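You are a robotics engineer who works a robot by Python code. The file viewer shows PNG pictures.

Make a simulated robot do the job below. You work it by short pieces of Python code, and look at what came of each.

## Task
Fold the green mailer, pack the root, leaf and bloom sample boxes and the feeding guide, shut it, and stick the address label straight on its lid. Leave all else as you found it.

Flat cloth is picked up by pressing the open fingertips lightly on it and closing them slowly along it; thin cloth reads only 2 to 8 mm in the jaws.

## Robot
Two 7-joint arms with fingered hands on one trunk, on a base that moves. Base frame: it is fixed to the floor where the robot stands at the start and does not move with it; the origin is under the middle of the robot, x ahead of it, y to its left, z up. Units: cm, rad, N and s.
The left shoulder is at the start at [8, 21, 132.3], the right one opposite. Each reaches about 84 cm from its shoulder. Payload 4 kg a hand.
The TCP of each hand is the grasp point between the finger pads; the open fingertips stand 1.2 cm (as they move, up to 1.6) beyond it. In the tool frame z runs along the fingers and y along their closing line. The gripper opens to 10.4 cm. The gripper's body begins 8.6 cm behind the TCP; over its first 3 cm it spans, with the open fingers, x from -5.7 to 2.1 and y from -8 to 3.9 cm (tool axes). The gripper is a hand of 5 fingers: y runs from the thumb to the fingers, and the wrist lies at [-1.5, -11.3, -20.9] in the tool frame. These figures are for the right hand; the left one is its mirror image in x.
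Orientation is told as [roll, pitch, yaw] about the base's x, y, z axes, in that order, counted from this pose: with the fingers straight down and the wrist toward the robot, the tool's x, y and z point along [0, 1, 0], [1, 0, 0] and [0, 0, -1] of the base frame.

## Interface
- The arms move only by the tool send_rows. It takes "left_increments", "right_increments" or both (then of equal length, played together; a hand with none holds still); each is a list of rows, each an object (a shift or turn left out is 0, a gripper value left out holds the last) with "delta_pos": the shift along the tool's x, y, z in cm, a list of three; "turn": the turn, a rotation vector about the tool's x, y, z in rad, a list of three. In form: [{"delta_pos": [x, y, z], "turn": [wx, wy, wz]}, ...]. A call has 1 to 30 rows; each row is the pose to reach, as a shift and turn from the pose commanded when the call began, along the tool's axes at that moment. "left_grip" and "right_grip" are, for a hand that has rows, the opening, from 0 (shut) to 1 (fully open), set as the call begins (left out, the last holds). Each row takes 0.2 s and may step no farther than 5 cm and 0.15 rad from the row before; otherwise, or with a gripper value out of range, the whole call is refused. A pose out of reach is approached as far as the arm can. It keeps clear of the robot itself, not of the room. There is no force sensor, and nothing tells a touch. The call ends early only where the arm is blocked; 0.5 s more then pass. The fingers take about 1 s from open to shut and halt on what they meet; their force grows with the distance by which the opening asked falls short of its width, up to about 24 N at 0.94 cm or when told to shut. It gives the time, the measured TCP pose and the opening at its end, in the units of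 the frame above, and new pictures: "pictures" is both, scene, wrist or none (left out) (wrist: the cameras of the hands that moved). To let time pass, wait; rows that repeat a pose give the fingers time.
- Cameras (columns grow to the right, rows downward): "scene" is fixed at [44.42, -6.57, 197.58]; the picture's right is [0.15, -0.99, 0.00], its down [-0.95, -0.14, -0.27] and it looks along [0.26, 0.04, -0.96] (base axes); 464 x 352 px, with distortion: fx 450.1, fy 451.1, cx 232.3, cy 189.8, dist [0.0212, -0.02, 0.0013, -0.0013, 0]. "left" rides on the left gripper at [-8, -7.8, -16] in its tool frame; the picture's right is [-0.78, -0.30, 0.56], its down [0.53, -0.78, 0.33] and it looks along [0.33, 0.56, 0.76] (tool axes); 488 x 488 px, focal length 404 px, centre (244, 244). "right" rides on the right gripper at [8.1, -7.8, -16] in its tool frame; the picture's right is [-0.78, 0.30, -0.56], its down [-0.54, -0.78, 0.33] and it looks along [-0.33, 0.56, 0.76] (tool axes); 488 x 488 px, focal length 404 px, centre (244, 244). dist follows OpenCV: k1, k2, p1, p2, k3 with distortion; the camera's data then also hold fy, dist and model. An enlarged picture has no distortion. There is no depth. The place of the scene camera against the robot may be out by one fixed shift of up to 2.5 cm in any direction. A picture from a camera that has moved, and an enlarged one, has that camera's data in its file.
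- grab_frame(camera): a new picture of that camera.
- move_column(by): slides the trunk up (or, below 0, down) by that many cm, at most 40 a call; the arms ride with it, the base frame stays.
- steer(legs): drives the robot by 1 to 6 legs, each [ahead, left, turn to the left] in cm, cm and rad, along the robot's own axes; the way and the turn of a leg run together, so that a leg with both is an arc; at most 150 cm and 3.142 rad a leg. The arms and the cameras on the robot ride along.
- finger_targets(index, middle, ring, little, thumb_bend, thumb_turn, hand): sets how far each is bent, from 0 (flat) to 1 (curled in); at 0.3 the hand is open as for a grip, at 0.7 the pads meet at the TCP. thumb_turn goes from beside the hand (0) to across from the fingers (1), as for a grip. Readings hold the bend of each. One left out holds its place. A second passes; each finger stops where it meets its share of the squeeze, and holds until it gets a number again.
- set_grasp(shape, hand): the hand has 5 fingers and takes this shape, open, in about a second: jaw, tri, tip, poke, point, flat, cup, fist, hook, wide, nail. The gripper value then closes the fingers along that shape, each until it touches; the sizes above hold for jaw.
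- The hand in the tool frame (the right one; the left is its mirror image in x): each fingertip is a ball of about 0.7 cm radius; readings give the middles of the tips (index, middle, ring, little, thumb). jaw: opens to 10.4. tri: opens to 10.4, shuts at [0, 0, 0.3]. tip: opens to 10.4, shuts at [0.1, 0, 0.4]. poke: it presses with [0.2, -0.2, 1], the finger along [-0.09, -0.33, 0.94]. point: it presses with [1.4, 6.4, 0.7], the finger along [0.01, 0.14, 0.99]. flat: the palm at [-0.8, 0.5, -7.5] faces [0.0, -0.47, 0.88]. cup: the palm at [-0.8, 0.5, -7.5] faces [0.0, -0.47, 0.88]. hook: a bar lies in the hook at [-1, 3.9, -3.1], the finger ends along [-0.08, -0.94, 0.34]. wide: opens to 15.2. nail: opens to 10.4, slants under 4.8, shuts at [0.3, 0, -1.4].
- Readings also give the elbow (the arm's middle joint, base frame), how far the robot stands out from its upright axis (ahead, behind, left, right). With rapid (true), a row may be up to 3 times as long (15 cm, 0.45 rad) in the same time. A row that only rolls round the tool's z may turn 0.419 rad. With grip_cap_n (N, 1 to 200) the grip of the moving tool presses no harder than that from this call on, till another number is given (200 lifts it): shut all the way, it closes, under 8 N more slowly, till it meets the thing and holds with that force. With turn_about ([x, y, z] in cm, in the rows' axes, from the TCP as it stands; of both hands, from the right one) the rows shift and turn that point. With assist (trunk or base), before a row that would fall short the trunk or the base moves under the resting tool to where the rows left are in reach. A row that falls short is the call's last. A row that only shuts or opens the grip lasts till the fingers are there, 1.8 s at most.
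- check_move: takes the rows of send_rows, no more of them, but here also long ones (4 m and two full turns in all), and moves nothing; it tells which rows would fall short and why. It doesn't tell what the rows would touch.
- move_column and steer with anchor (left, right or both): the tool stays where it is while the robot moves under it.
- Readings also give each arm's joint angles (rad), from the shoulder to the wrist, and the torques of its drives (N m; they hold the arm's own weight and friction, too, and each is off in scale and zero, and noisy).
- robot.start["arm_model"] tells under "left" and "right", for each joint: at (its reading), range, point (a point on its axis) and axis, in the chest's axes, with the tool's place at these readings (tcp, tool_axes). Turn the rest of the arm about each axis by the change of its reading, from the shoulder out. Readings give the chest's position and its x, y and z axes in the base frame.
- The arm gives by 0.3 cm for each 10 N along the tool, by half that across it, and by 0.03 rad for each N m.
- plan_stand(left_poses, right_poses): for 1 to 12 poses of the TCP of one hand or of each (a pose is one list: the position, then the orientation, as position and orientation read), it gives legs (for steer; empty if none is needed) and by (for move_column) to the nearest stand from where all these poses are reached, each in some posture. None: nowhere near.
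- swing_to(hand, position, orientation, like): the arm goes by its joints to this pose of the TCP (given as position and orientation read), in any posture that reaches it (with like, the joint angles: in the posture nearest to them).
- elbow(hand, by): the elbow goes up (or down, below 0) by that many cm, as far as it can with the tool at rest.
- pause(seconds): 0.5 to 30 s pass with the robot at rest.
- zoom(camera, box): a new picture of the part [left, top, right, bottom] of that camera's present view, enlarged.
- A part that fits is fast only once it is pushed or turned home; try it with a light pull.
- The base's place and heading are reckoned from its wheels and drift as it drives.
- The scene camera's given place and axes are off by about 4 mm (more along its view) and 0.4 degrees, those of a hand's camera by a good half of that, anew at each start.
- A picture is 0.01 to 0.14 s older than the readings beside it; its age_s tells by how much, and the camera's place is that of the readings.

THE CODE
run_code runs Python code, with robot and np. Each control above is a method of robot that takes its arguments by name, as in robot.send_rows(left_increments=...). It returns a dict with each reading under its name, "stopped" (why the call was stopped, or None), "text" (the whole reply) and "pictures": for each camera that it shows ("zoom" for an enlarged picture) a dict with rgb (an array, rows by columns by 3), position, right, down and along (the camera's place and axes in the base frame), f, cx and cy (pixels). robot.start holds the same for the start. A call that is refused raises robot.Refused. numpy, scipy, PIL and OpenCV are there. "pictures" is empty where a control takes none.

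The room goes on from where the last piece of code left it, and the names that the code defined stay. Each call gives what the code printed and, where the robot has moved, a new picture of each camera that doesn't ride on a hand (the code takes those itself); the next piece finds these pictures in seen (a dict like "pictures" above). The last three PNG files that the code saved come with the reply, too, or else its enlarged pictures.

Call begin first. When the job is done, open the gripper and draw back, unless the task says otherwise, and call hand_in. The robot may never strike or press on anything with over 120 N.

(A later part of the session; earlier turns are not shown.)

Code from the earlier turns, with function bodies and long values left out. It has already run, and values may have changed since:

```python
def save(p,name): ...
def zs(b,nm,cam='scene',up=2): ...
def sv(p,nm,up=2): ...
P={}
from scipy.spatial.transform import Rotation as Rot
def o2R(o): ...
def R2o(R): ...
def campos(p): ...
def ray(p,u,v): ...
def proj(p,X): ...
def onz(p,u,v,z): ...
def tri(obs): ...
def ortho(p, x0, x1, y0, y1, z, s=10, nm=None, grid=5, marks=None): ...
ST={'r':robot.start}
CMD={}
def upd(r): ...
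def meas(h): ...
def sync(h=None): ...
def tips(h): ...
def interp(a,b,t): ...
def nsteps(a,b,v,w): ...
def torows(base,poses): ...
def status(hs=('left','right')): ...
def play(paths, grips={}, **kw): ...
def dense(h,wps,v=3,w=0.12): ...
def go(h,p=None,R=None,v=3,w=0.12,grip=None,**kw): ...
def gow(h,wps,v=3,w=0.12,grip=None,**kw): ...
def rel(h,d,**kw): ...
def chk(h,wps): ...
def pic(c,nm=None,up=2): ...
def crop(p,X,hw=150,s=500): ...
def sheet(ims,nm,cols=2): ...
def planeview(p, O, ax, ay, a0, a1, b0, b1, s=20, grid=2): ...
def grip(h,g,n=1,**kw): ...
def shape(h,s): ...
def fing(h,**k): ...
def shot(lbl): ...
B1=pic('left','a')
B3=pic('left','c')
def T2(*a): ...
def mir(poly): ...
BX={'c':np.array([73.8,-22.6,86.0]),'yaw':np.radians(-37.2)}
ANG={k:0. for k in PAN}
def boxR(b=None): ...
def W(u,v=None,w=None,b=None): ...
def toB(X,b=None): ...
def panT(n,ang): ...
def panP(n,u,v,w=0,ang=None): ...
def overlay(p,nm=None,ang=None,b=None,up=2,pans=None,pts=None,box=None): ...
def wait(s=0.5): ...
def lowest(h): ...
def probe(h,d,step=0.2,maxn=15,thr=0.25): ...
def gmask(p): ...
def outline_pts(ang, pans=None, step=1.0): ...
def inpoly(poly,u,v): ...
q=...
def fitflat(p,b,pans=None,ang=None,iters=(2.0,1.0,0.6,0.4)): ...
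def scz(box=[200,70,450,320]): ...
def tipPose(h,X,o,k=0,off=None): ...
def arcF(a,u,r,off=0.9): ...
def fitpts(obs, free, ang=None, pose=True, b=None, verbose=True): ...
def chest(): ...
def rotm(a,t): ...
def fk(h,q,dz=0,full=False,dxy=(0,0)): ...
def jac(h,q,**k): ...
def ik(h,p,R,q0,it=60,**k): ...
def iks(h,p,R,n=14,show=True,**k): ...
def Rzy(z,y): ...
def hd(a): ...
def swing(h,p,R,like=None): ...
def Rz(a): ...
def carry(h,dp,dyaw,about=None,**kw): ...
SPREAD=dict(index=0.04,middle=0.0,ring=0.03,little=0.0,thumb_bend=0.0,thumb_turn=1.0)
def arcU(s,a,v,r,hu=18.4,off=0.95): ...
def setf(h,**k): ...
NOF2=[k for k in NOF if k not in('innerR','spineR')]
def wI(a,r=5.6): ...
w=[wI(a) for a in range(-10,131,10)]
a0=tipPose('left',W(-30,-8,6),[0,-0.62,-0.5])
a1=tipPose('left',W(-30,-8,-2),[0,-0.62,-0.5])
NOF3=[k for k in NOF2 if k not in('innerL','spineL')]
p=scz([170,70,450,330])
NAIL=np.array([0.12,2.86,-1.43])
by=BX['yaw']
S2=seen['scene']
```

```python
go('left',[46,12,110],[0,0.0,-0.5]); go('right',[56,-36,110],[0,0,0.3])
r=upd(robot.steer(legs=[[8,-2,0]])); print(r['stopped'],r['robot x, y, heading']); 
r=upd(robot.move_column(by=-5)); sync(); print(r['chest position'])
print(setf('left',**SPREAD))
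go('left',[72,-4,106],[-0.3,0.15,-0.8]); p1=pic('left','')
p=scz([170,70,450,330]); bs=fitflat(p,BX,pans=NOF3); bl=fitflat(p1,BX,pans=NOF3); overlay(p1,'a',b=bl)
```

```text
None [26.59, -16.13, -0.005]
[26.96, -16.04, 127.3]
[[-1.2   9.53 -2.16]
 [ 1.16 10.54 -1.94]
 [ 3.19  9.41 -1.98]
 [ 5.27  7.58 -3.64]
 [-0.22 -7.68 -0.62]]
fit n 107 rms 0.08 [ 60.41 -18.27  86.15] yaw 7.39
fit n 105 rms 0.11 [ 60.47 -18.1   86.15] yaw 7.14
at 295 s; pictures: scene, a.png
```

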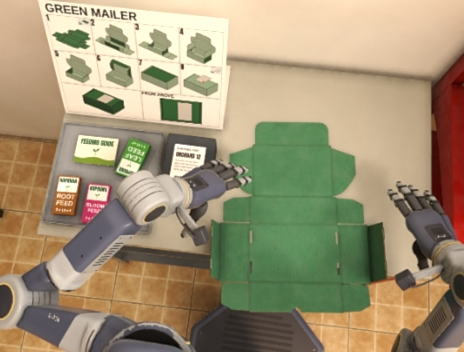

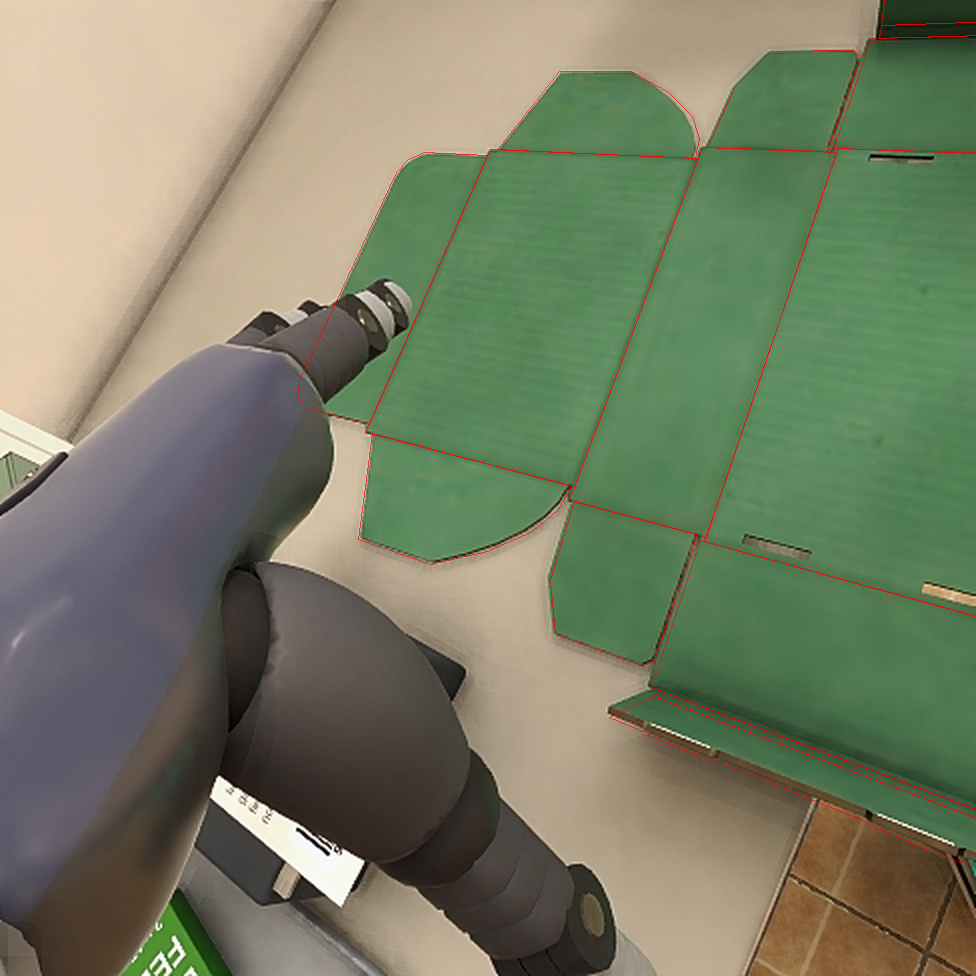

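```python
BX.update(bl); by=BX['yaw']
pl,Rl=tipPose('left',W(3,22.3,1.3),[0,0.07,by-np.pi/2],k=1)
go('left',pl+[0,0,14],Rl); go('left',pl+[0,0,5],Rl); print(toB(tips('left')),tips('left')[4])
go('left',pl,Rl,v=1.5); probe('left',[0,0,-1],step=0.25,maxn=7,thr=0.55)
shape('right','nail'); grip('right',0.42); wait(0.5)
print(setf('right',thumb_bend=0.95),ST['r']['right_bend'])
pr,Rr_=tipPose('right',W(7,36.6,1.4),[0,0,by]); print(chk('right',[(pr+[-10,-6,14],Rr_),(pr+[0,0,6],Rr_),(pr,Rr_)]))
```

```text
[[-11.03  11.2   11.76]
 [-11.92  13.51  11.07]
 [-14.18  14.18  10.97]
 [-16.97  14.69  12.34]
 [-24.03  -0.25  11.65]] [57.24  5.71 97.8 ]
-86.00 e -5.30 [-92.74 -92.05 -91.95 -93.32 -92.65] [ 0.2  -3.54  2.43  3.98  0.23  0.94 -0.06]
-85.75 e -5.28 [-92.47 -91.78 -91.68 -93.05 -92.38] [ 0.03 -3.73  2.47  4.48  0.25  0.9  -0.04]
-85.50 e -5.27 [-92.21 -91.52 -91.42 -92.8  -92.12] [-0.37 -3.54  2.29  4.19  0.17  0.89  0.02]
-85.25 e -5.32 [-92.03 -91.34 -91.25 -92.63 -91.9 ] [ 0.2  -3.66  2.4   4.09  0.21  0.94 -0.08]
-85.00 e -5.20 [-91.67 -90.99 -90.89 -92.26 -91.53] [ 0.13 -3.37  2.31  4.69  0.2   0.9  -0.04]
-84.75 e -5.34 [-91.56 -90.88 -90.78 -92.15 -91.42] [ 0.31 -3.23  2.45  4.49  0.23  0.94 -0.08]
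-84.50 e -5.42 [-91.39 -90.71 -90.61 -91.98 -91.25] [ 0.14 -3.46  2.28  4.    0.22  0.91 -0.1 ]
[[ 0.09  3.32 -1.19]
 [-0.83 -0.05 -4.7 ]
 [-2.47 -0.74 -5.53]
 [-3.57 -0.81 -6.14]
 [ 0.32  2.05 -2.04]] [0.57, 0.92, 0.95, 0.96, 0.84, 1.0]
every row is in reach
right fingertips at the last pose, as now bent (base frame): [[97.7, -20.5, 87.6], [94.5, -21.9, 91.1], [94.1, -23.6, 91.9], [94.1, -24.7, 92.6], [96.5, -20.4, 88.4]]
at 308 s; pictures: scene
```

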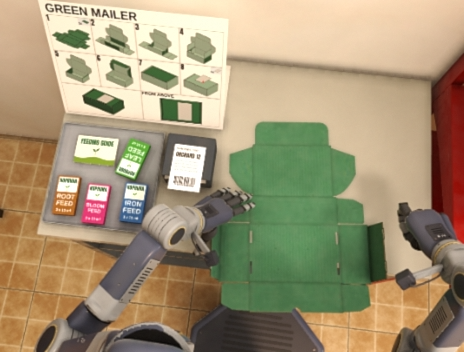

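```python
status(); sync(); print(toB(tips('left')))
rel('left',[0,0,10]); print(ST['r']['text']); status(['left'])
print(chk('left',[(pl+[0,0,14],Rl),(pl+[0,0,5],Rl)]))
iks('left',pl,Rl)
```

```text
left p [62.65  0.15 89.89] o [-0.16  0.09 -0.68] err [-17.85   8.04   5.39] ang 0.792 gap 15.79 q [-1.57 -0.73  1.28  2.01  0.94 -1.19 -0.14]
right p [ 64.26 -38.4  104.99] o [-0.    0.01  0.3 ] err [ 0.16 -0.17 -0.11] ang 0.000 gap 0.0 q [ 0.74  0.38 -0.48  2.33  0.54 -2.01 -0.14]
[[-10.25  10.53   5.21]
 [-11.15  12.85   4.53]
 [-13.42  13.51   4.43]
 [-16.21  14.     5.8 ]
 [-23.23  -0.95   5.07]]
clock: 309.0
left_position: [62.82, 0.08, 100.16]
left_orientation: [-0.161, 0.089, -0.683]
left_finger_gap: 15.8
left_shape: fingers
left_bend: [0.0, 0.0, 0.03, 0.0, 0.03, 0.95]
left_fingertips: [[-1.2, 9.53, -2.16], [1.16, 10.54, -1.94], [3.21, 9.37, -2.07], [5.27, 7.58, -3.64], [-0.27, -7.7, -0.61]]
left_joint angles: [-1.801, -0.876, 1.669, 2.169, 1.141, -1.449, 0.07]
left_joint torques: [0.8, -5.3, 2.8, 2.84, 0.18, 0.94, -0.07]
left_elbow: [38.3, 27.9, 107.69]
right_position: [64.27, -38.39, 104.98]
right_orientation: [-0.001, 0.007, 0.3]
right_finger_gap: 0.0
right_shape: fingers
right_bend: [0.57, 0.92, 0.95, 0.96, 0.84, 1.0]
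right_fingertips: [[0.09, 3.32, -1.19], [-0.83, -0.05, -4.7], [-2.47, -0.74, -5.53], [-3.57, -0.81, -6.14], [0.32, 2.05, -2.04]]
right_joint angles: [0.738, 0.382, -0.48, 2.334, 0.543, -2.014, -0.14]
right_joint torques: [0.41, 8.08, 1.07, 2.44, 0.25, 0.99, -0.09]
right_elbow: [41.2, -44.34, 98.97]
left joints allow a turn about the tool's z of: [0.524, -0.349]
trunk travel left (down, up): [-64.8, 19.2]
robot x, y, heading: [26.57, -16.12, -0.005]
stands out: [46.6, 27.0, 51.5, 34.1]
chest position: [27.13, -16.15, 127.32]
chest axes: [[1.0, -0.0061, -0.0018], [0.0061, 1.0, -0.0003], [0.0018, 0.0002, 1.0]]
left p [ 62.82   0.08 100.16] o [-0.16  0.09 -0.68] err [ 0.17 -0.07  0.27] ang 0.000 gap 15.8 q [-1.8  -0.88  1.67  2.17  1.14 -1.45  0.07]
left hand would fall short: row 1, 2, 3 (row 1: joint 1, 2 at its end (1 is at the shoulder); short by 8.2 cm and 0.332 rad; another posture of the arm reaches the last pose; with assist the robot looks for a place from which the rows are in reach)
left fingertips at the last pose, as now bent (base frame): [[80.5, -17.7, 92.8], [82.9, -18.5, 92.6], [84.8, -17.0, 92.7], [86.7, -15.1, 94.4], [79.4, -0.4, 92.4]]
  q [ 0.51  1.22 -1.76  1.05 -1.26  0.9   2.05] margin 0.80 elbow [ 58.73  20.24 117.31]
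  q [ 0.41  0.8  -0.95  1.06  1.13 -1.32 -1.12] margin 0.68 elbow [ 53.41  14.36 105.6 ]
  q [-0.02  0.64 -0.07  1.06  0.6  -1.57 -1.33] margin 0.44 elbow [ 51.35   4.55 102.13]
at 309 s; pictures: scene
```

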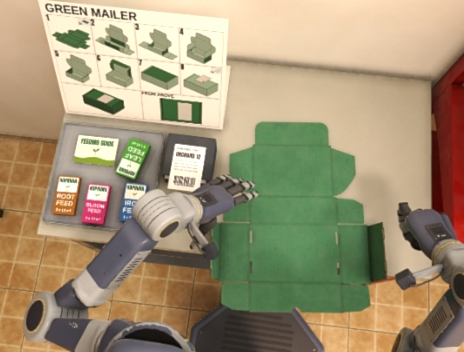

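```python
class Halt(Exception): pass
def play(paths,grips={},tol=1.6,check=True,**kw):
    n=max(len(v) for v in paths.values())
    paths={h:v+[v[-1]]*(n-len(v)) for h,v in paths.items()}
    i=0
    while i<n:
        a={}
        for h,v in paths.items(): a[h+'_increments']=torows(CMD[h],v[i:i+30])
        if check and n>1:
            t=robot.check_move(**a)['text']
            if 'every row is in reach' not in t or 'would fall short' in t: raise Halt('CHECK: '+t[:500])
        a.update(kw)
        for h in paths:
            if i==0 and grips.get(h) is not None: a[h+'_grip']=grips[h]
        r=upd(robot.send_rows(**a))
        short=('short' in r['text'])
        if r['stopped'] or short:
            for h in paths: sync(h)
            raise Halt('STOPPED '+str(r['stopped'])+' | '+' / '.join(l for l in r['text'].split('\n') if 'short' in l or 'block' in l))
        for h,v in paths.items(): CMD[h]=v[min(i+29,n-1)]
        for h in paths:
            if np.linalg.norm(meas(h)[0]-CMD[h][0])>tol: raise Halt(f'ERR {h} {meas(h)[0]-CMD[h][0]}')
        i+=30
    return True
rel('left',[0,0,10])
s=iks('left',[64,2,114],o2R([0,0,-0.8]))
q,e,m=ik('left',np.array([64,2,114.]),o2R([0,0,-0.8]),[0.6,0.6,-0.9,2,0.9,-1.6,-0.3]); print(q,e,m)
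swing('left',[64,2,114],[0,0,-0.8],q); status()
print(chk('left',[(pl+[0,0,14],Rl),(pl+[0,0,5],Rl),(pl,Rl)]))
```

```text
Traceback (most recent call last):
  File "code53", line 26, in <module>
    rel('left',[0,0,10])
    ~~~^^^^^^^^^^^^^^^^^
  File "code6", line 58, in rel
    def rel(h,d,**kw): return go(h,CMD[h][0]+np.array(d,float),**kw)
                              ~~^^^^^^^^^^^^^^^^^^^^^^^^^^^^^^^^^^^^
  File "code6", line 55, in go
    return play({h:dense(h,[(p,R)],v,w)},{h:grip},**kw)
  File "code53", line 12, in play
    if 'every row is in reach' not in t or 'would fall short' in t: raise Halt('CHECK: '+t[:500])
                                                                    ^^^^^^^^^^^^^^^^^^^^^^^^^^^^^
Halt: CHECK: left hand would fall short: row 3, 4 (row 3: joint 1, 2 at its end (1 is at the shoulder); short by 2.1 cm and 0.0 rad; another posture of the arm reaches the last pose; with assist the robot looks for a place from which the rows are in reach)
left fingertips at the last pose, as now bent (base frame): [[69.6, -6.6, 111.4], [71.8, -5.5, 110.8], [72.2, -3.2, 110.6], [72.4, -0.3, 111.9], [56.7, 4.9, 111.2]]
at 309 s; pictures: scene
```

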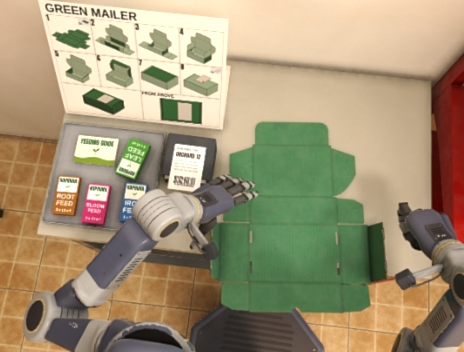

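```python
rel('left',[-3,0,4])
r=upd(robot.elbow(hand='left',by=-15)); print(r['stopped'],r['left_elbow'],r['left_joint angles']); status(['left'])
```

```text
None [38.69, 24.3, 104.47] [-1.855, -0.74, 1.915, 2.295, 1.159, -1.73, 0.089]
left p [ 59.65   0.04 103.82] o [-0.16  0.09 -0.69] err [ 0.   -0.11 -0.07] ang 0.004 gap 15.8 q [-1.85 -0.74  1.92  2.29  1.16 -1.73  0.09]
at 311 s; pictures: scene
```

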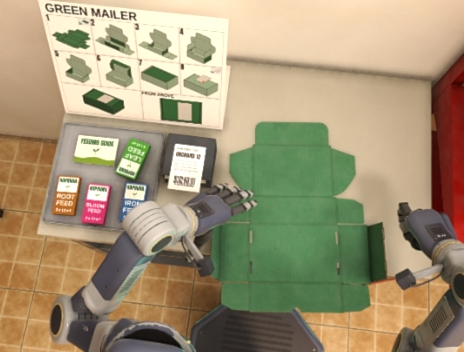

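```python
upd(robot.move_column(by=10)); sync()
tp=np.array([64,2,118.]); q,e,m=ik('left',tp,o2R([0,0,-0.8]),[0.6,0.6,-0.9,2,0.9,-1.6,-0.3]); print(q,e,m)
swing('left',tp,[0,0,-0.8],q); status()
upd(robot.move_column(by=-10)); sync(); print(ST['r']['chest position'])
print(chk('left',[(pl+[0,0,14],Rl),(pl+[0,0,5],Rl),(pl,Rl)]))
```

```text
[ 1.31  1.19 -1.28  2.22  1.41 -1.38  0.03] 3.627163798053418e-14 0.34948909274242146
REFUSED it found no way there; nothing moved
left p [ 59.71   0.16 113.82] o [-0.16  0.09 -0.68] err [0. 0. 0.] ang 0.000 gap 15.8 q [-1.86 -0.74  1.93  2.29  1.16 -1.74  0.09]
right p [ 64.01 -38.27 115.  ] o [-0.    0.01  0.3 ] err [0. 0. 0.] ang 0.000 gap 0.0 q [ 0.73  0.39 -0.48  2.33  0.55 -2.02 -0.13]
[26.98, -16.04, 127.3]
left hand would fall short: row 1, 2, 3, 4 (row 1: joint 1, 2 at its end (1 is at the shoulder); short by 8.5 cm and 0.297 rad; another posture of the arm reaches the last pose; with assist the robot looks for a place from which the rows are in reach)
left fingertips at the last pose, as now bent (base frame): [[80.5, -17.7, 87.8], [82.9, -18.5, 87.5], [84.8, -17.0, 87.7], [86.7, -15.1, 89.3], [79.4, -0.4, 87.5]]
at 314 s; pictures: scene
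```

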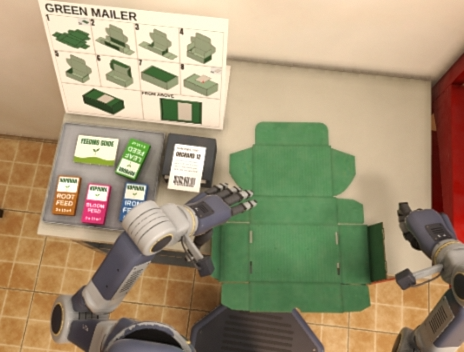

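```python
q0=np.array(ST['r']['left_joint angles']); q1=np.array([0.2,0.45,-0.35,2.1,0.5,-1.75,-0.1])
for t in np.linspace(0,1,7):
    q=q0+(q1-q0)*t; p,R,pts,_=fk('left',q,dz=10,full=True); print(q,p,R2o(R),'elbow',pts[3])
```

```text
[-1.86 -0.74  1.92  2.29  1.16 -1.74  0.09] [ 59.4    0.14 114.02] [-0.16  0.09 -0.68] elbow [ 38.74  24.32 114.69]
[-1.52 -0.54  1.54  2.26  1.05 -1.74  0.06] [ 55.    -1.07 108.01] [-0.36  0.21 -0.62] elbow [ 32.06  20.3  111.63]
[-1.17 -0.34  1.16  2.23  0.94 -1.74  0.03] [ 52.87  -5.71 105.74] [-0.53  0.22 -0.62] elbow [ 28.98  14.22 109.32]
[-0.83 -0.15  0.78  2.2   0.83 -1.74 -0.01] [ 54.46 -10.83 106.76] [-0.61  0.14 -0.62] elbow [ 29.93   8.21 107.83]
[-0.49  0.05  0.41  2.17  0.72 -1.75 -0.04] [ 59.13 -13.74 109.78] [-0.55  0.   -0.61] elbow [ 34.24   4.32 107.26]
[-0.14  0.25  0.03  2.13  0.61 -1.75 -0.07] [ 65.16 -13.01 113.25] [-0.37 -0.11 -0.61] elbow [ 40.28   4.03 107.76]
[ 0.2   0.45 -0.35  2.1   0.5  -1.75 -0.1 ] [ 70.9   -8.32 115.85] [-0.07 -0.14 -0.59] elbow [ 45.83   7.77 109.49]
at 314 s; pictures: none, as the robot has not moved
```

```python
upd(robot.move_column(by=10)); sync()
for t in [0.35,0.7,1.0]:
    q=q0+(q1-q0)*t; p,R=fk('left',q); ok=swing('left',p,R,q); status(['left'])
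    if not ok: break
upd(robot.move_column(by=-10)); sync(); print(ST['r']['chest position'])
print(chk('left',[(pl+[0,0,14],Rl),(pl+[0,0,5],Rl),(pl,Rl)]))
```

```text
left p [ 52.98  -6.31 105.64] o [-0.54  0.22 -0.61] err [ 0.05 -0.01  0.03] ang 0.004 gap 15.82 q [-1.11 -0.32  1.1   2.24  0.92 -1.74  0.02]
left p [ 60.41 -14.06 110.36] o [-0.53 -0.02 -0.61] err [ 0.07 -0.06  0.01] ang 0.004 gap 15.82 q [-0.45  0.09  0.36  2.16  0.7  -1.74 -0.04]
left p [ 71.08  -8.43 115.9 ] o [-0.08 -0.13 -0.59] err [ 0.08 -0.12 -0.06] ang 0.007 gap 15.82 q [ 0.19  0.46 -0.34  2.11  0.5  -1.76 -0.1 ]
[27.04, -16.13, 127.3]
every row is in reach
left fingertips at the last pose, as now bent (base frame): [[80.6, -17.6, 87.7], [83.0, -18.4, 87.4], [85.0, -17.0, 87.6], [86.8, -15.0, 89.2], [79.5, -0.4, 87.4]]
at 323 s; pictures: scene
```

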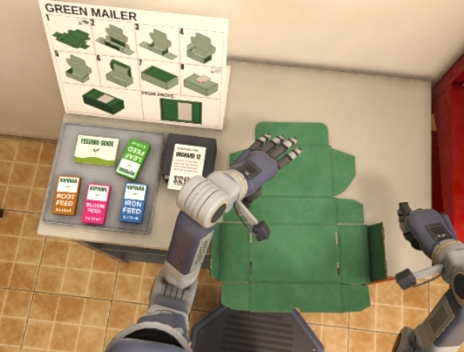

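```python
go('left',pl+[0,0,14],Rl); go('left',pl+[0,0,4],Rl)
go('left',pl,Rl,v=1.5); probe('left',[0,0,-1],step=0.25,maxn=7,thr=0.55)
def setf(h,**k):
    fing(h,**k); last=None
    for i in range(14):
        t=np.array(ST['r'][h+'_fingertips'])
        if last is not None and np.abs(t-last).max()<0.15: break
        last=t; wait(1.0)
    return np.array(ST['r'][h+'_fingertips'])
shape('right','nail'); grip('right',0.42); wait(0.5)
setf('right',thumb_turn=0.2); print(setf('right',thumb_bend=0.76),ST['r']['right_bend'])
pr,Rr_=tipPose('right',W(7,36.6,1.4),[0,0,by])
gow('right',[(pr+[-10,-6,14],Rr_),(pr+[0,0,5],Rr_)]); status(); overlay(pic('right',''),'a'); overlay(pic('left',''),'b')
```

```text
-86.00 e 0.05 [-87.4  -87.12 -87.34 -89.05 -87.21] [-0.83 11.47  1.42  5.25  0.63  0.45  0.02]
-85.75 e -0.10 [-87.3  -87.02 -87.24 -88.95 -87.11] [-0.47 11.19  1.14  4.84  0.52  0.4   0.  ]
-85.50 e -0.06 [-87.06 -86.82 -87.01 -88.71 -86.91] [ 0.2  10.45  1.31  4.92  0.44  0.35 -0.07]
-85.25 e -0.29 [-87.06 -86.8  -87.01 -88.7  -86.89] [-0.12 10.35  0.63  3.33  0.07  0.39 -0.17]
-85.00 e -0.31 [-86.79 -86.73 -86.73 -88.46 -86.73] [-0.36  8.82  0.41  2.44 -0.19  0.4  -0.44]
-84.75 e -0.66 [-87.11 -87.1  -87.05 -88.58 -87.06] [-0.8   9.15  0.44  2.75 -0.01  0.2  -0.44]
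[[ 0.09  2.98 -1.4 ]
 [-0.86 -0.3  -4.79]
 [-2.47 -0.74 -5.53]
 [-3.63 -0.81 -6.15]
 [ 7.08  1.54 -3.85]] [0.62, 0.93, 0.95, 0.96, 0.82, 0.18]
left p [80.82 -8.14 85.34] o [ 0.02  0.05 -1.45] err [ 0.32 -0.25  0.59] ang 0.023 gap 15.58 q [ 0.18  0.66 -0.44  1.05  0.82 -1.45 -1.26]
right p [ 94.46 -20.84  91.28] o [-0.   -0.    0.13] err [-0.25  0.12  0.13] ang 0.002 gap 6.05 q [-0.02  0.9  -0.6   0.88  0.23 -1.07  0.39]
at 348 s; pictures: scene, a.png, b.png
```

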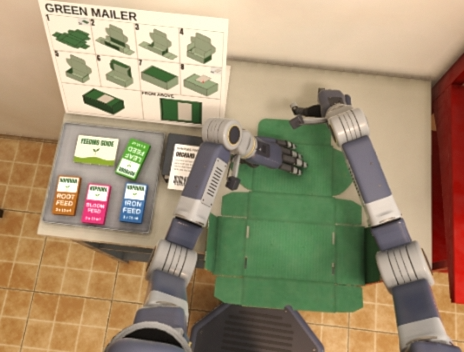

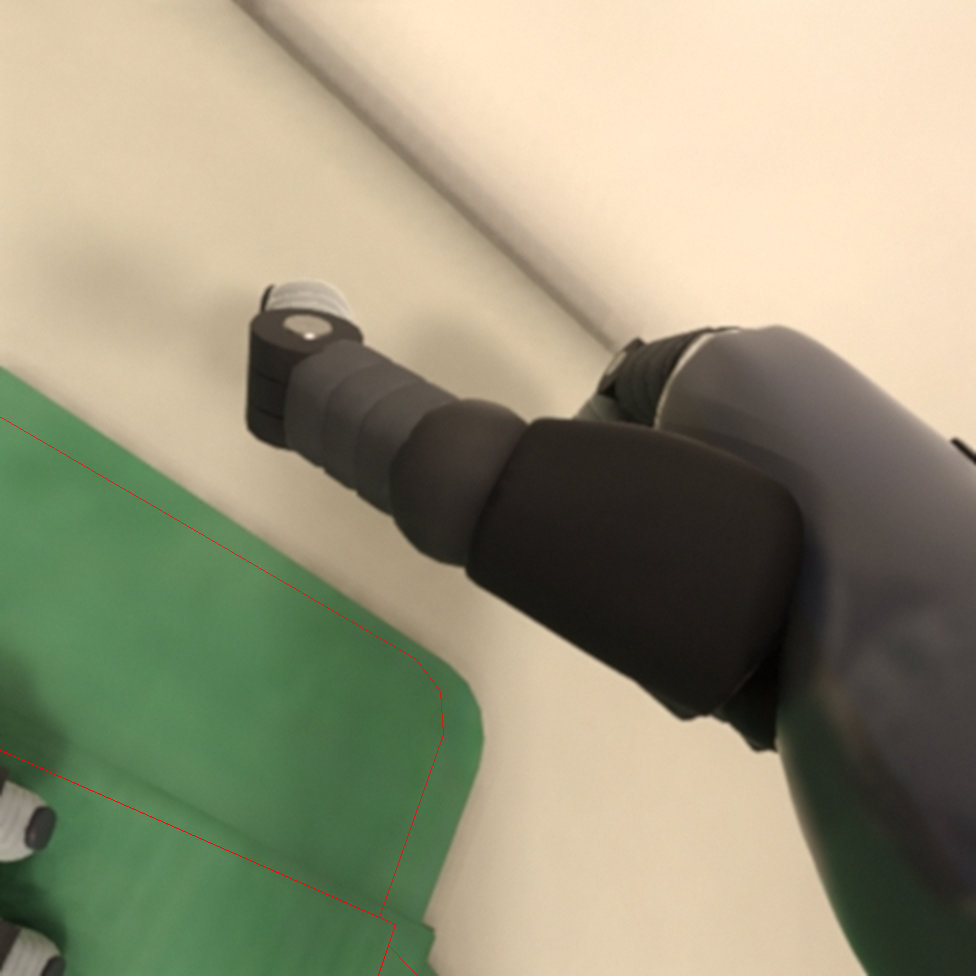

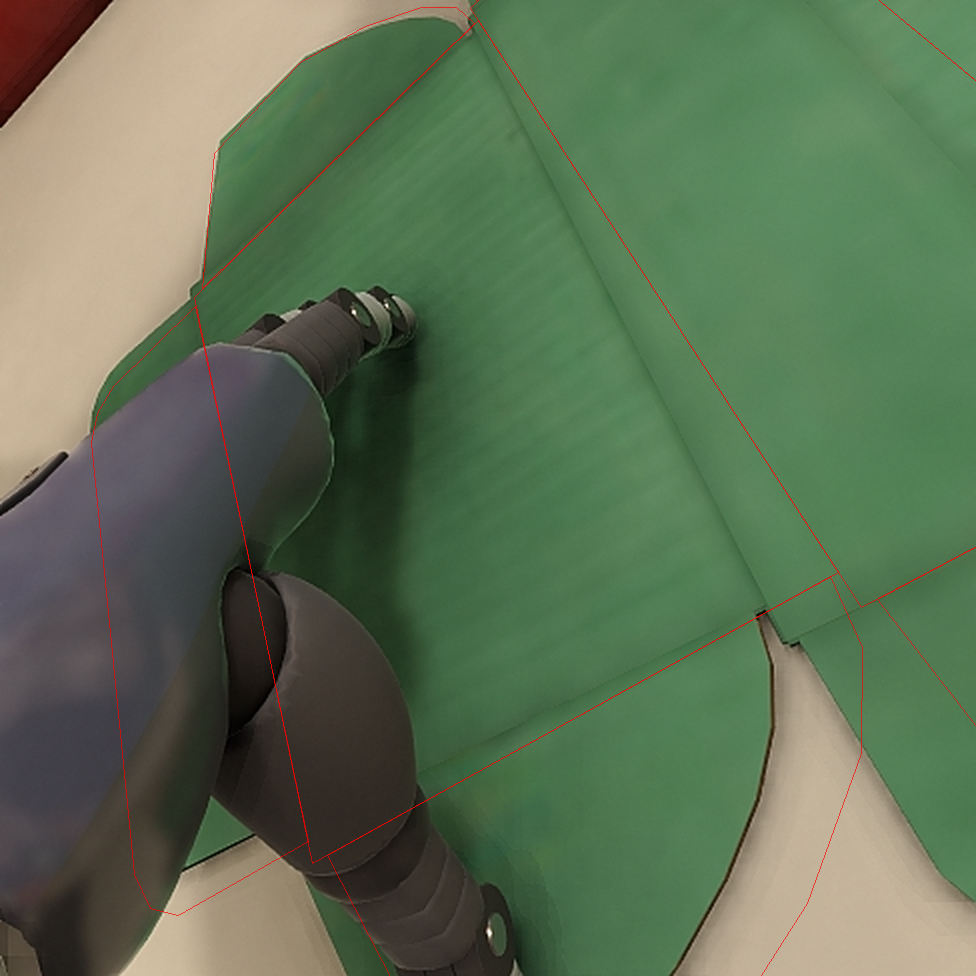

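```python
b0={'c':BX['c']+[1,1.3,0],'yaw':BX['yaw']-np.radians(4)}
p=scz([170,70,450,330]); b1=fitflat(p,b0,pans=NOF3)
b2=fitflat(P['left'],b1,pans=NOF3)
wait(3); b3=fitflat(pic('left',''),b2,pans=NOF3); b4=fitflat(pic('right',''),b3,pans=NOF3); overlay(P['left'],'a',b=b3); print(toB(tips('left'),b3)); print(ST['r']['left_joint torques'])
```

```text
fit n 58 rms 0.10 [ 60.89 -17.13  86.15] yaw 4.15
fit n 41 rms 0.13 [ 61.1  -16.61  86.15] yaw 3.01
fit n 41 rms 0.13 [ 61.11 -16.6   86.15] yaw 3.01
fit n 27 rms 0.02 [ 61.26 -17.69  86.15] yaw 3.95
[[  1.91  19.77   0.65]
 [  3.3   21.98   0.61]
 [  1.81  23.96   0.63]
 [ -0.03  25.88   2.51]
 [-15.06  21.63   0.71]]
[0.97, 6.64, 0.0, 0.89, -0.91, -0.64, 0.13]
at 351 s; pictures: scene, a.png
```

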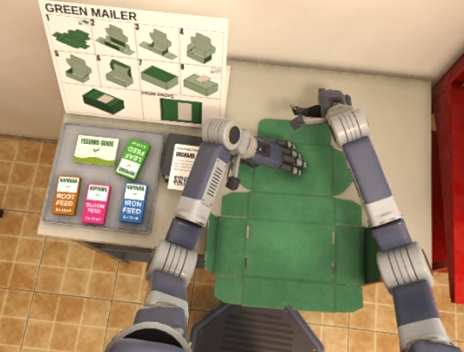

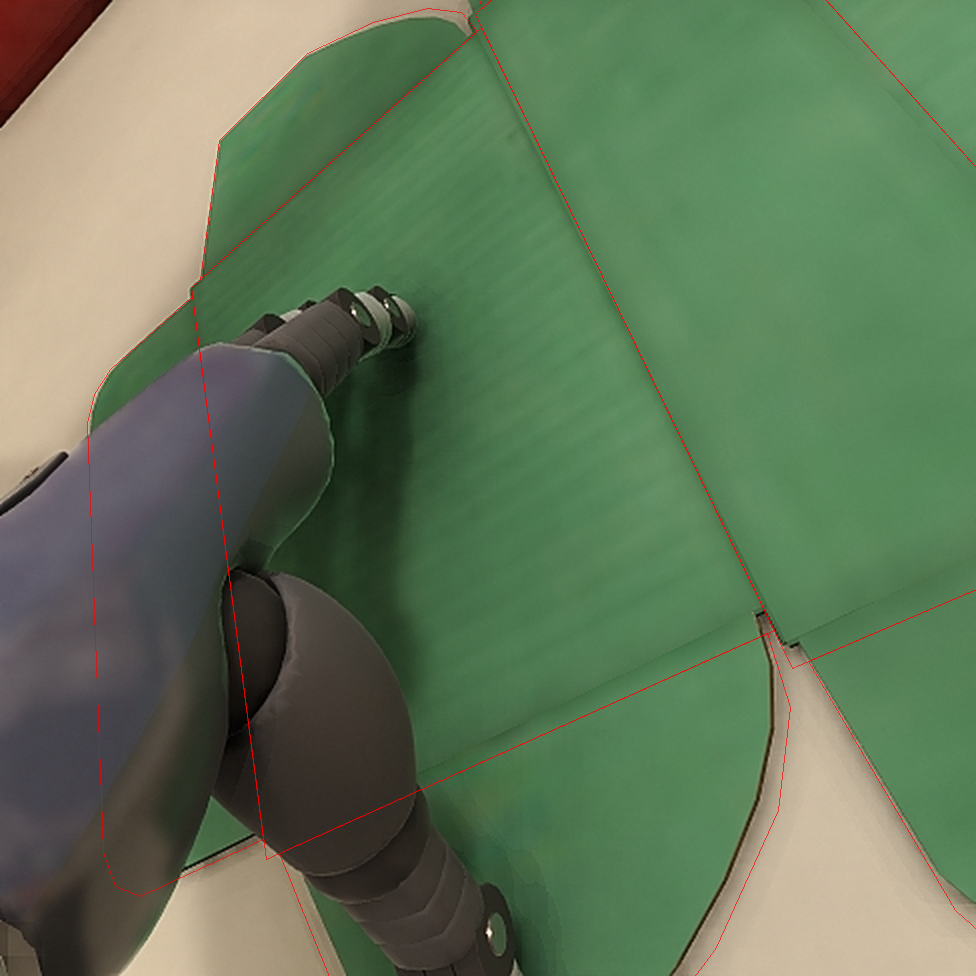

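```python
BX['c']=np.array([61.05,-17.3,86.15]); BX['yaw']=np.radians(4.05); by=BX['yaw']; Vb=boxR()[:,1]; Ub=boxR()[:,0]
pr,Rr_=tipPose('right',W(6.8,36.6,1.2),[0,0,by]); go('right',pr,Rr_,v=1.5)
probe('right',[0,0,-1],step=0.15,maxn=8,thr=0.28)
for i in range(4):
    rel('right',-Vb*0.5,v=0.35); print(toB(tips('right')[0]),np.array(ST['r']['right_joint torques']),ST['r']['right_fingertips'][0],meas('right')[0]-CMD['right'][0])
overlay(pic('right',''),'a'); overlay(pic('left',''),'b')
```

```text
-85.80 e -0.04 [-87.23 -90.63 -91.37 -91.99 -89.7 ] [ 0.75 19.29  1.81  4.85 -0.22  1.11 -0.1 ]
-85.65 e -0.03 [-87.07 -90.47 -91.21 -91.83 -89.54] [ 0.67 19.31  1.98  4.56 -0.17  1.1  -0.11]
-85.50 e -0.00 [-86.89 -90.29 -91.03 -91.64 -89.36] [ 0.95 19.13  1.87  4.72 -0.21  0.88 -0.14]
-85.35 e -0.03 [-86.77 -90.17 -90.91 -91.52 -89.24] [ 0.19 19.19  1.77  4.54 -0.19  0.88 -0.06]
-85.20 e -0.06 [-86.63 -90.05 -90.79 -91.41 -89.12] [-0.14 17.86  1.75  3.7  -0.12  0.79 -0.12]
-85.05 e -0.17 [-86.77 -90.01 -90.74 -91.36 -89.1 ] [ 0.45 15.4   0.96  3.5  -0.02  0.29 -0.11]
-84.90 e -0.32 [-86.78 -90.01 -90.74 -91.35 -89.1 ] [-0.03 15.05  1.12  2.75  0.04  0.24 -0.13]
[ 6.59 36.2   0.75] [ 0.42 13.48  0.83  2.68  0.09 -0.4  -0.2 ] [0.08, 2.96, -1.47] [0.12 0.23 0.5 ]
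[ 6.59 35.67  0.58] [ 0.41 14.63  1.15  3.11  0.03 -0.11 -0.16] [0.08, 2.96, -1.47] [0.08 0.23 0.35]
[ 6.54 35.27  0.65] [ 0.25 13.39  0.91  2.71  0.1  -0.28 -0.16] [0.08, 2.96, -1.47] [0.18 0.29 0.4 ]
[ 6.7  34.92  0.64] [ 1.04 12.1   0.94  2.69 -0.03 -0.95 -0.19] [0.02, 3.04, -1.39] [0.26 0.19 0.47]
at 358 s; pictures: scene, a.png, b.png
```

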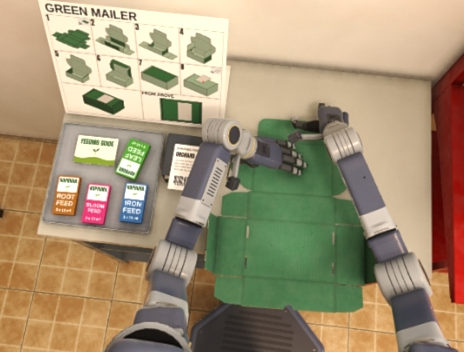

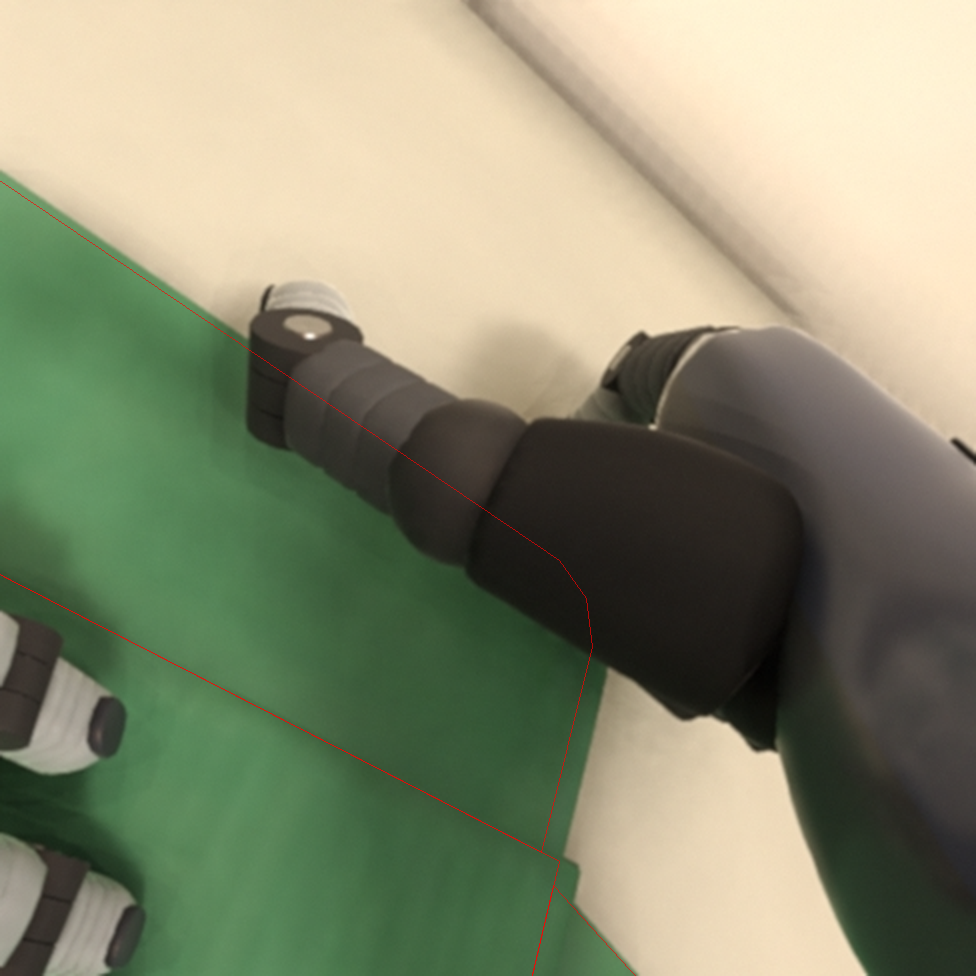

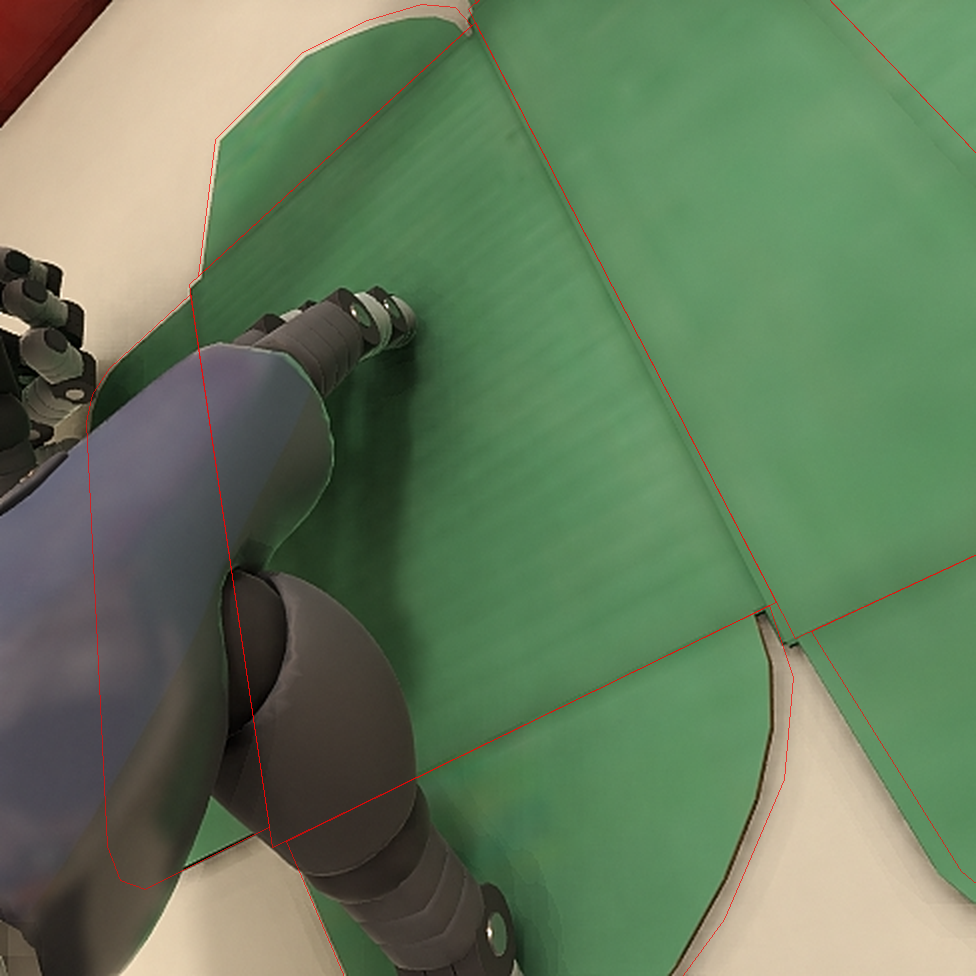

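```python
def orbit(h,piv,axis,deg,step=3,shift=None,**kw):
    p,R=CMD[h]; n=max(1,int(np.ceil(abs(deg)/step))); out=[]
    for t in np.arange(1,n+1)/n:
        Q=Rot.from_rotvec(np.array(axis)*np.radians(deg)*t).as_matrix(); out.append((piv+Q@(p-piv)+(0 if shift is None else np.array(shift)*t),Q@R))
    return play({h:out},**kw)
rel('right',-Vb*0.7,v=0.35); print(toB(tips('right')[0]),np.array(ST['r']['right_joint torques']),ST['r']['right_fingertips'][0])
orbit('right',W(0,28,0),Ub,22); print(toB(tips('right')[0]),np.array(ST['r']['right_joint torques']),ST['r']['right_fingertips'][0]); status(); print(ST['r']['right_elbow'])
overlay(pic('right',''),'a',pans=['tuck','lid']); pic('left','b')
```

```text
[ 6.5  34.77  0.63] [ 0.34 12.53  0.93  2.65  0.25 -1.   -0.21] [0.2, 3.37, -1.28]
[ 6.57 33.39  2.36] [-0.02 15.61  2.24  4.82 -0.47  1.2  -0.05] [0.15, 2.89, -1.39]
left p [80.8  -8.02 85.43] o [ 0.01  0.05 -1.46] err [ 0.3  -0.13  0.68] ang 0.026 gap 15.54 q [ 0.18  0.67 -0.44  1.04  0.83 -1.45 -1.27]
right p [ 92.68 -21.79  86.13] o [ 0.   -0.39  0.07] err [0.05 0.18 0.05] ang 0.004 gap 6.08 q [ 0.08  0.53 -0.66  1.1  -0.32 -0.64  0.76]
[47.98, -39.71, 100.92]
at 361 s; pictures: scene, a.png, b.png
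```

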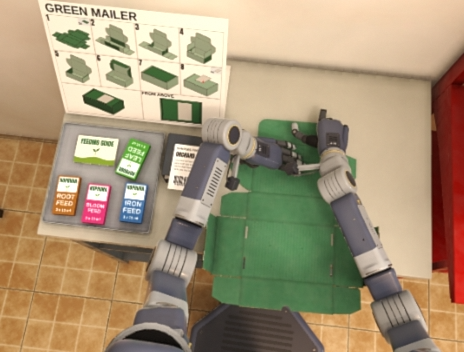

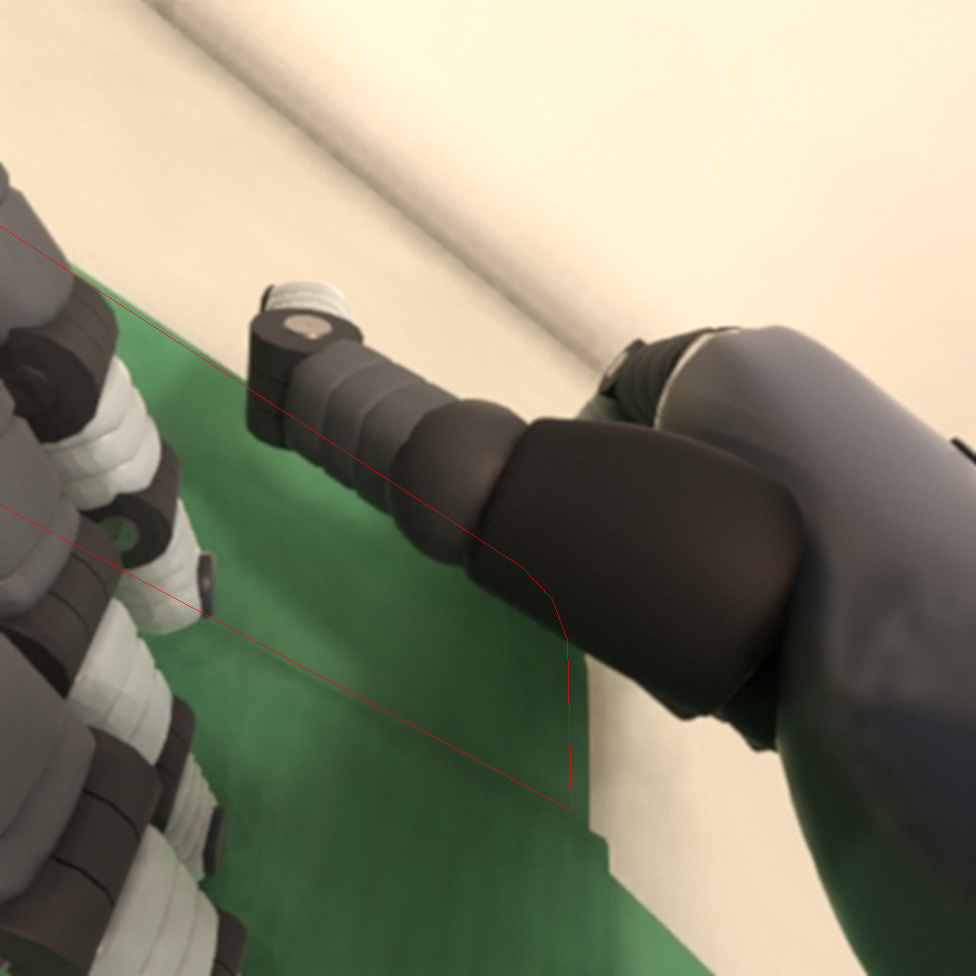

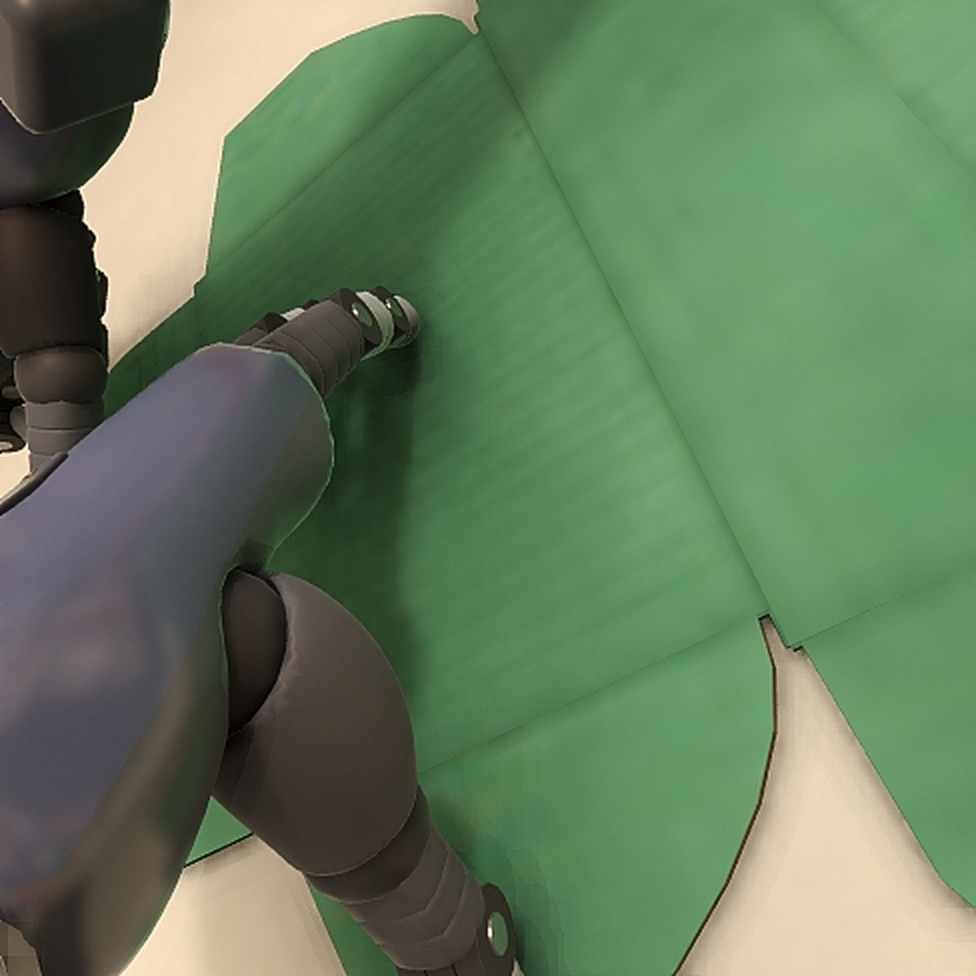

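```python
rel('right',[3.5,0,1.5],v=1.5); rel('left',[0,0,-0.3],v=1)
p=scz([170,70,450,330]); b1=fitflat(p,BX,pans=NOF3); b4=fitflat(pic('right',''),b1,pans=NOF3)
BX['c']=b1['c']+[0.15,-0.15,0]; BX['yaw']=b1['yaw']; by=BX['yaw']; Vb=boxR()[:,1]; Ub=boxR()[:,0]
pr,Rr_=tipPose('right',W(6.5,36.4,1.5),[0,-0.3,by]); go('right',pr,Rr_,v=1.5); print(toB(tips('right')))
probe('right',[0,0,-1],step=0.15,maxn=9,thr=0.25)
for i in range(5):
    rel('right',-Vb*0.5,v=0.35); print(toB(tips('right')[0]),np.array(ST['r']['right_joint torques']),ST['r']['right_fingertips'][0],meas('right')[0]-CMD['right'][0])
overlay(pic('right',''),'a'); overlay(pic('left',''),'b')
```

```text
fit n 32 rms 0.06 [ 60.59 -16.63  86.15] yaw 3.14
fit n 22 rms 0.02 [ 60.95 -17.25  86.15] yaw 3.02
[[ 6.3  36.38  1.51]
 [ 7.3  32.32  3.81]
 [ 8.91 31.68  4.39]
 [10.07 31.43  4.97]
 [-0.64 34.35  3.42]]
-85.32 e 0.08 [-87.42 -89.73 -90.32 -90.89 -89.33] [ 0.14 16.65  2.02  5.14 -0.46  1.04 -0.03]
-85.17 e -0.03 [-87.39 -89.69 -90.27 -90.85 -89.29] [ 0.43 17.02  1.96  4.85 -0.36  1.11 -0.09]
-85.02 e -0.05 [-87.26 -89.56 -90.14 -90.72 -89.16] [ 0.22 16.74  2.11  4.8  -0.45  1.18 -0.05]
-84.87 e -0.06 [-87.12 -89.42 -90.   -90.58 -89.02] [ 0.22 17.09  2.12  4.91 -0.42  1.15 -0.06]
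-84.72 e -0.00 [-86.91 -89.21 -89.79 -90.37 -88.81] [ 0.46 16.63  2.12  4.97 -0.46  1.18 -0.04]
-84.57 e -0.03 [-86.79 -89.08 -89.66 -90.24 -88.71] [ 0.28 16.41  2.14  4.18 -0.34  0.91 -0.07]
-84.42 e -0.15 [-86.77 -89.05 -89.63 -90.2  -88.68] [ 0.33 14.26  1.9   3.64 -0.28  0.49 -0.09]
-84.27 e -0.24 [-86.71 -88.99 -89.56 -90.14 -88.62] [ 0.48 12.95  1.75  3.28 -0.2   0.33 -0.11]
-84.12 e -0.34 [-86.75 -88.93 -89.5  -90.07 -88.58] [ 0.47 12.14  1.    2.75  0.21  0.3  -0.21]
[ 6.28 36.29  0.56] [ 0.14 11.15  0.69  3.15  0.16 -0.16 -0.21] [0.1, 3.1, -1.38] [0.2  0.28 0.32]
[ 6.42 35.79  0.62] [ 0.76 11.27  1.02  3.22  0.   -0.2  -0.22] [0.1, 3.1, -1.38] [0.2  0.14 0.39]
[ 6.56 35.33  0.66] [ 0.58 10.55  0.97  3.13  0.03 -0.25 -0.21] [0.1, 3.1, -1.38] [0.25 0.01 0.43]
[ 6.36 34.86  0.6 ] [ 0.34 10.05  0.82  2.86  0.1  -0.35 -0.19] [0.14, 3.15, -1.4] [0.23 0.17 0.33]
[ 6.45 34.68  0.56] [-0.5   8.94  0.42  2.46  0.29 -0.69 -0.17] [0.11, 3.38, -1.23] [0.29 0.1  0.38]
at 372 s; pictures: scene, a.png, b.png
```

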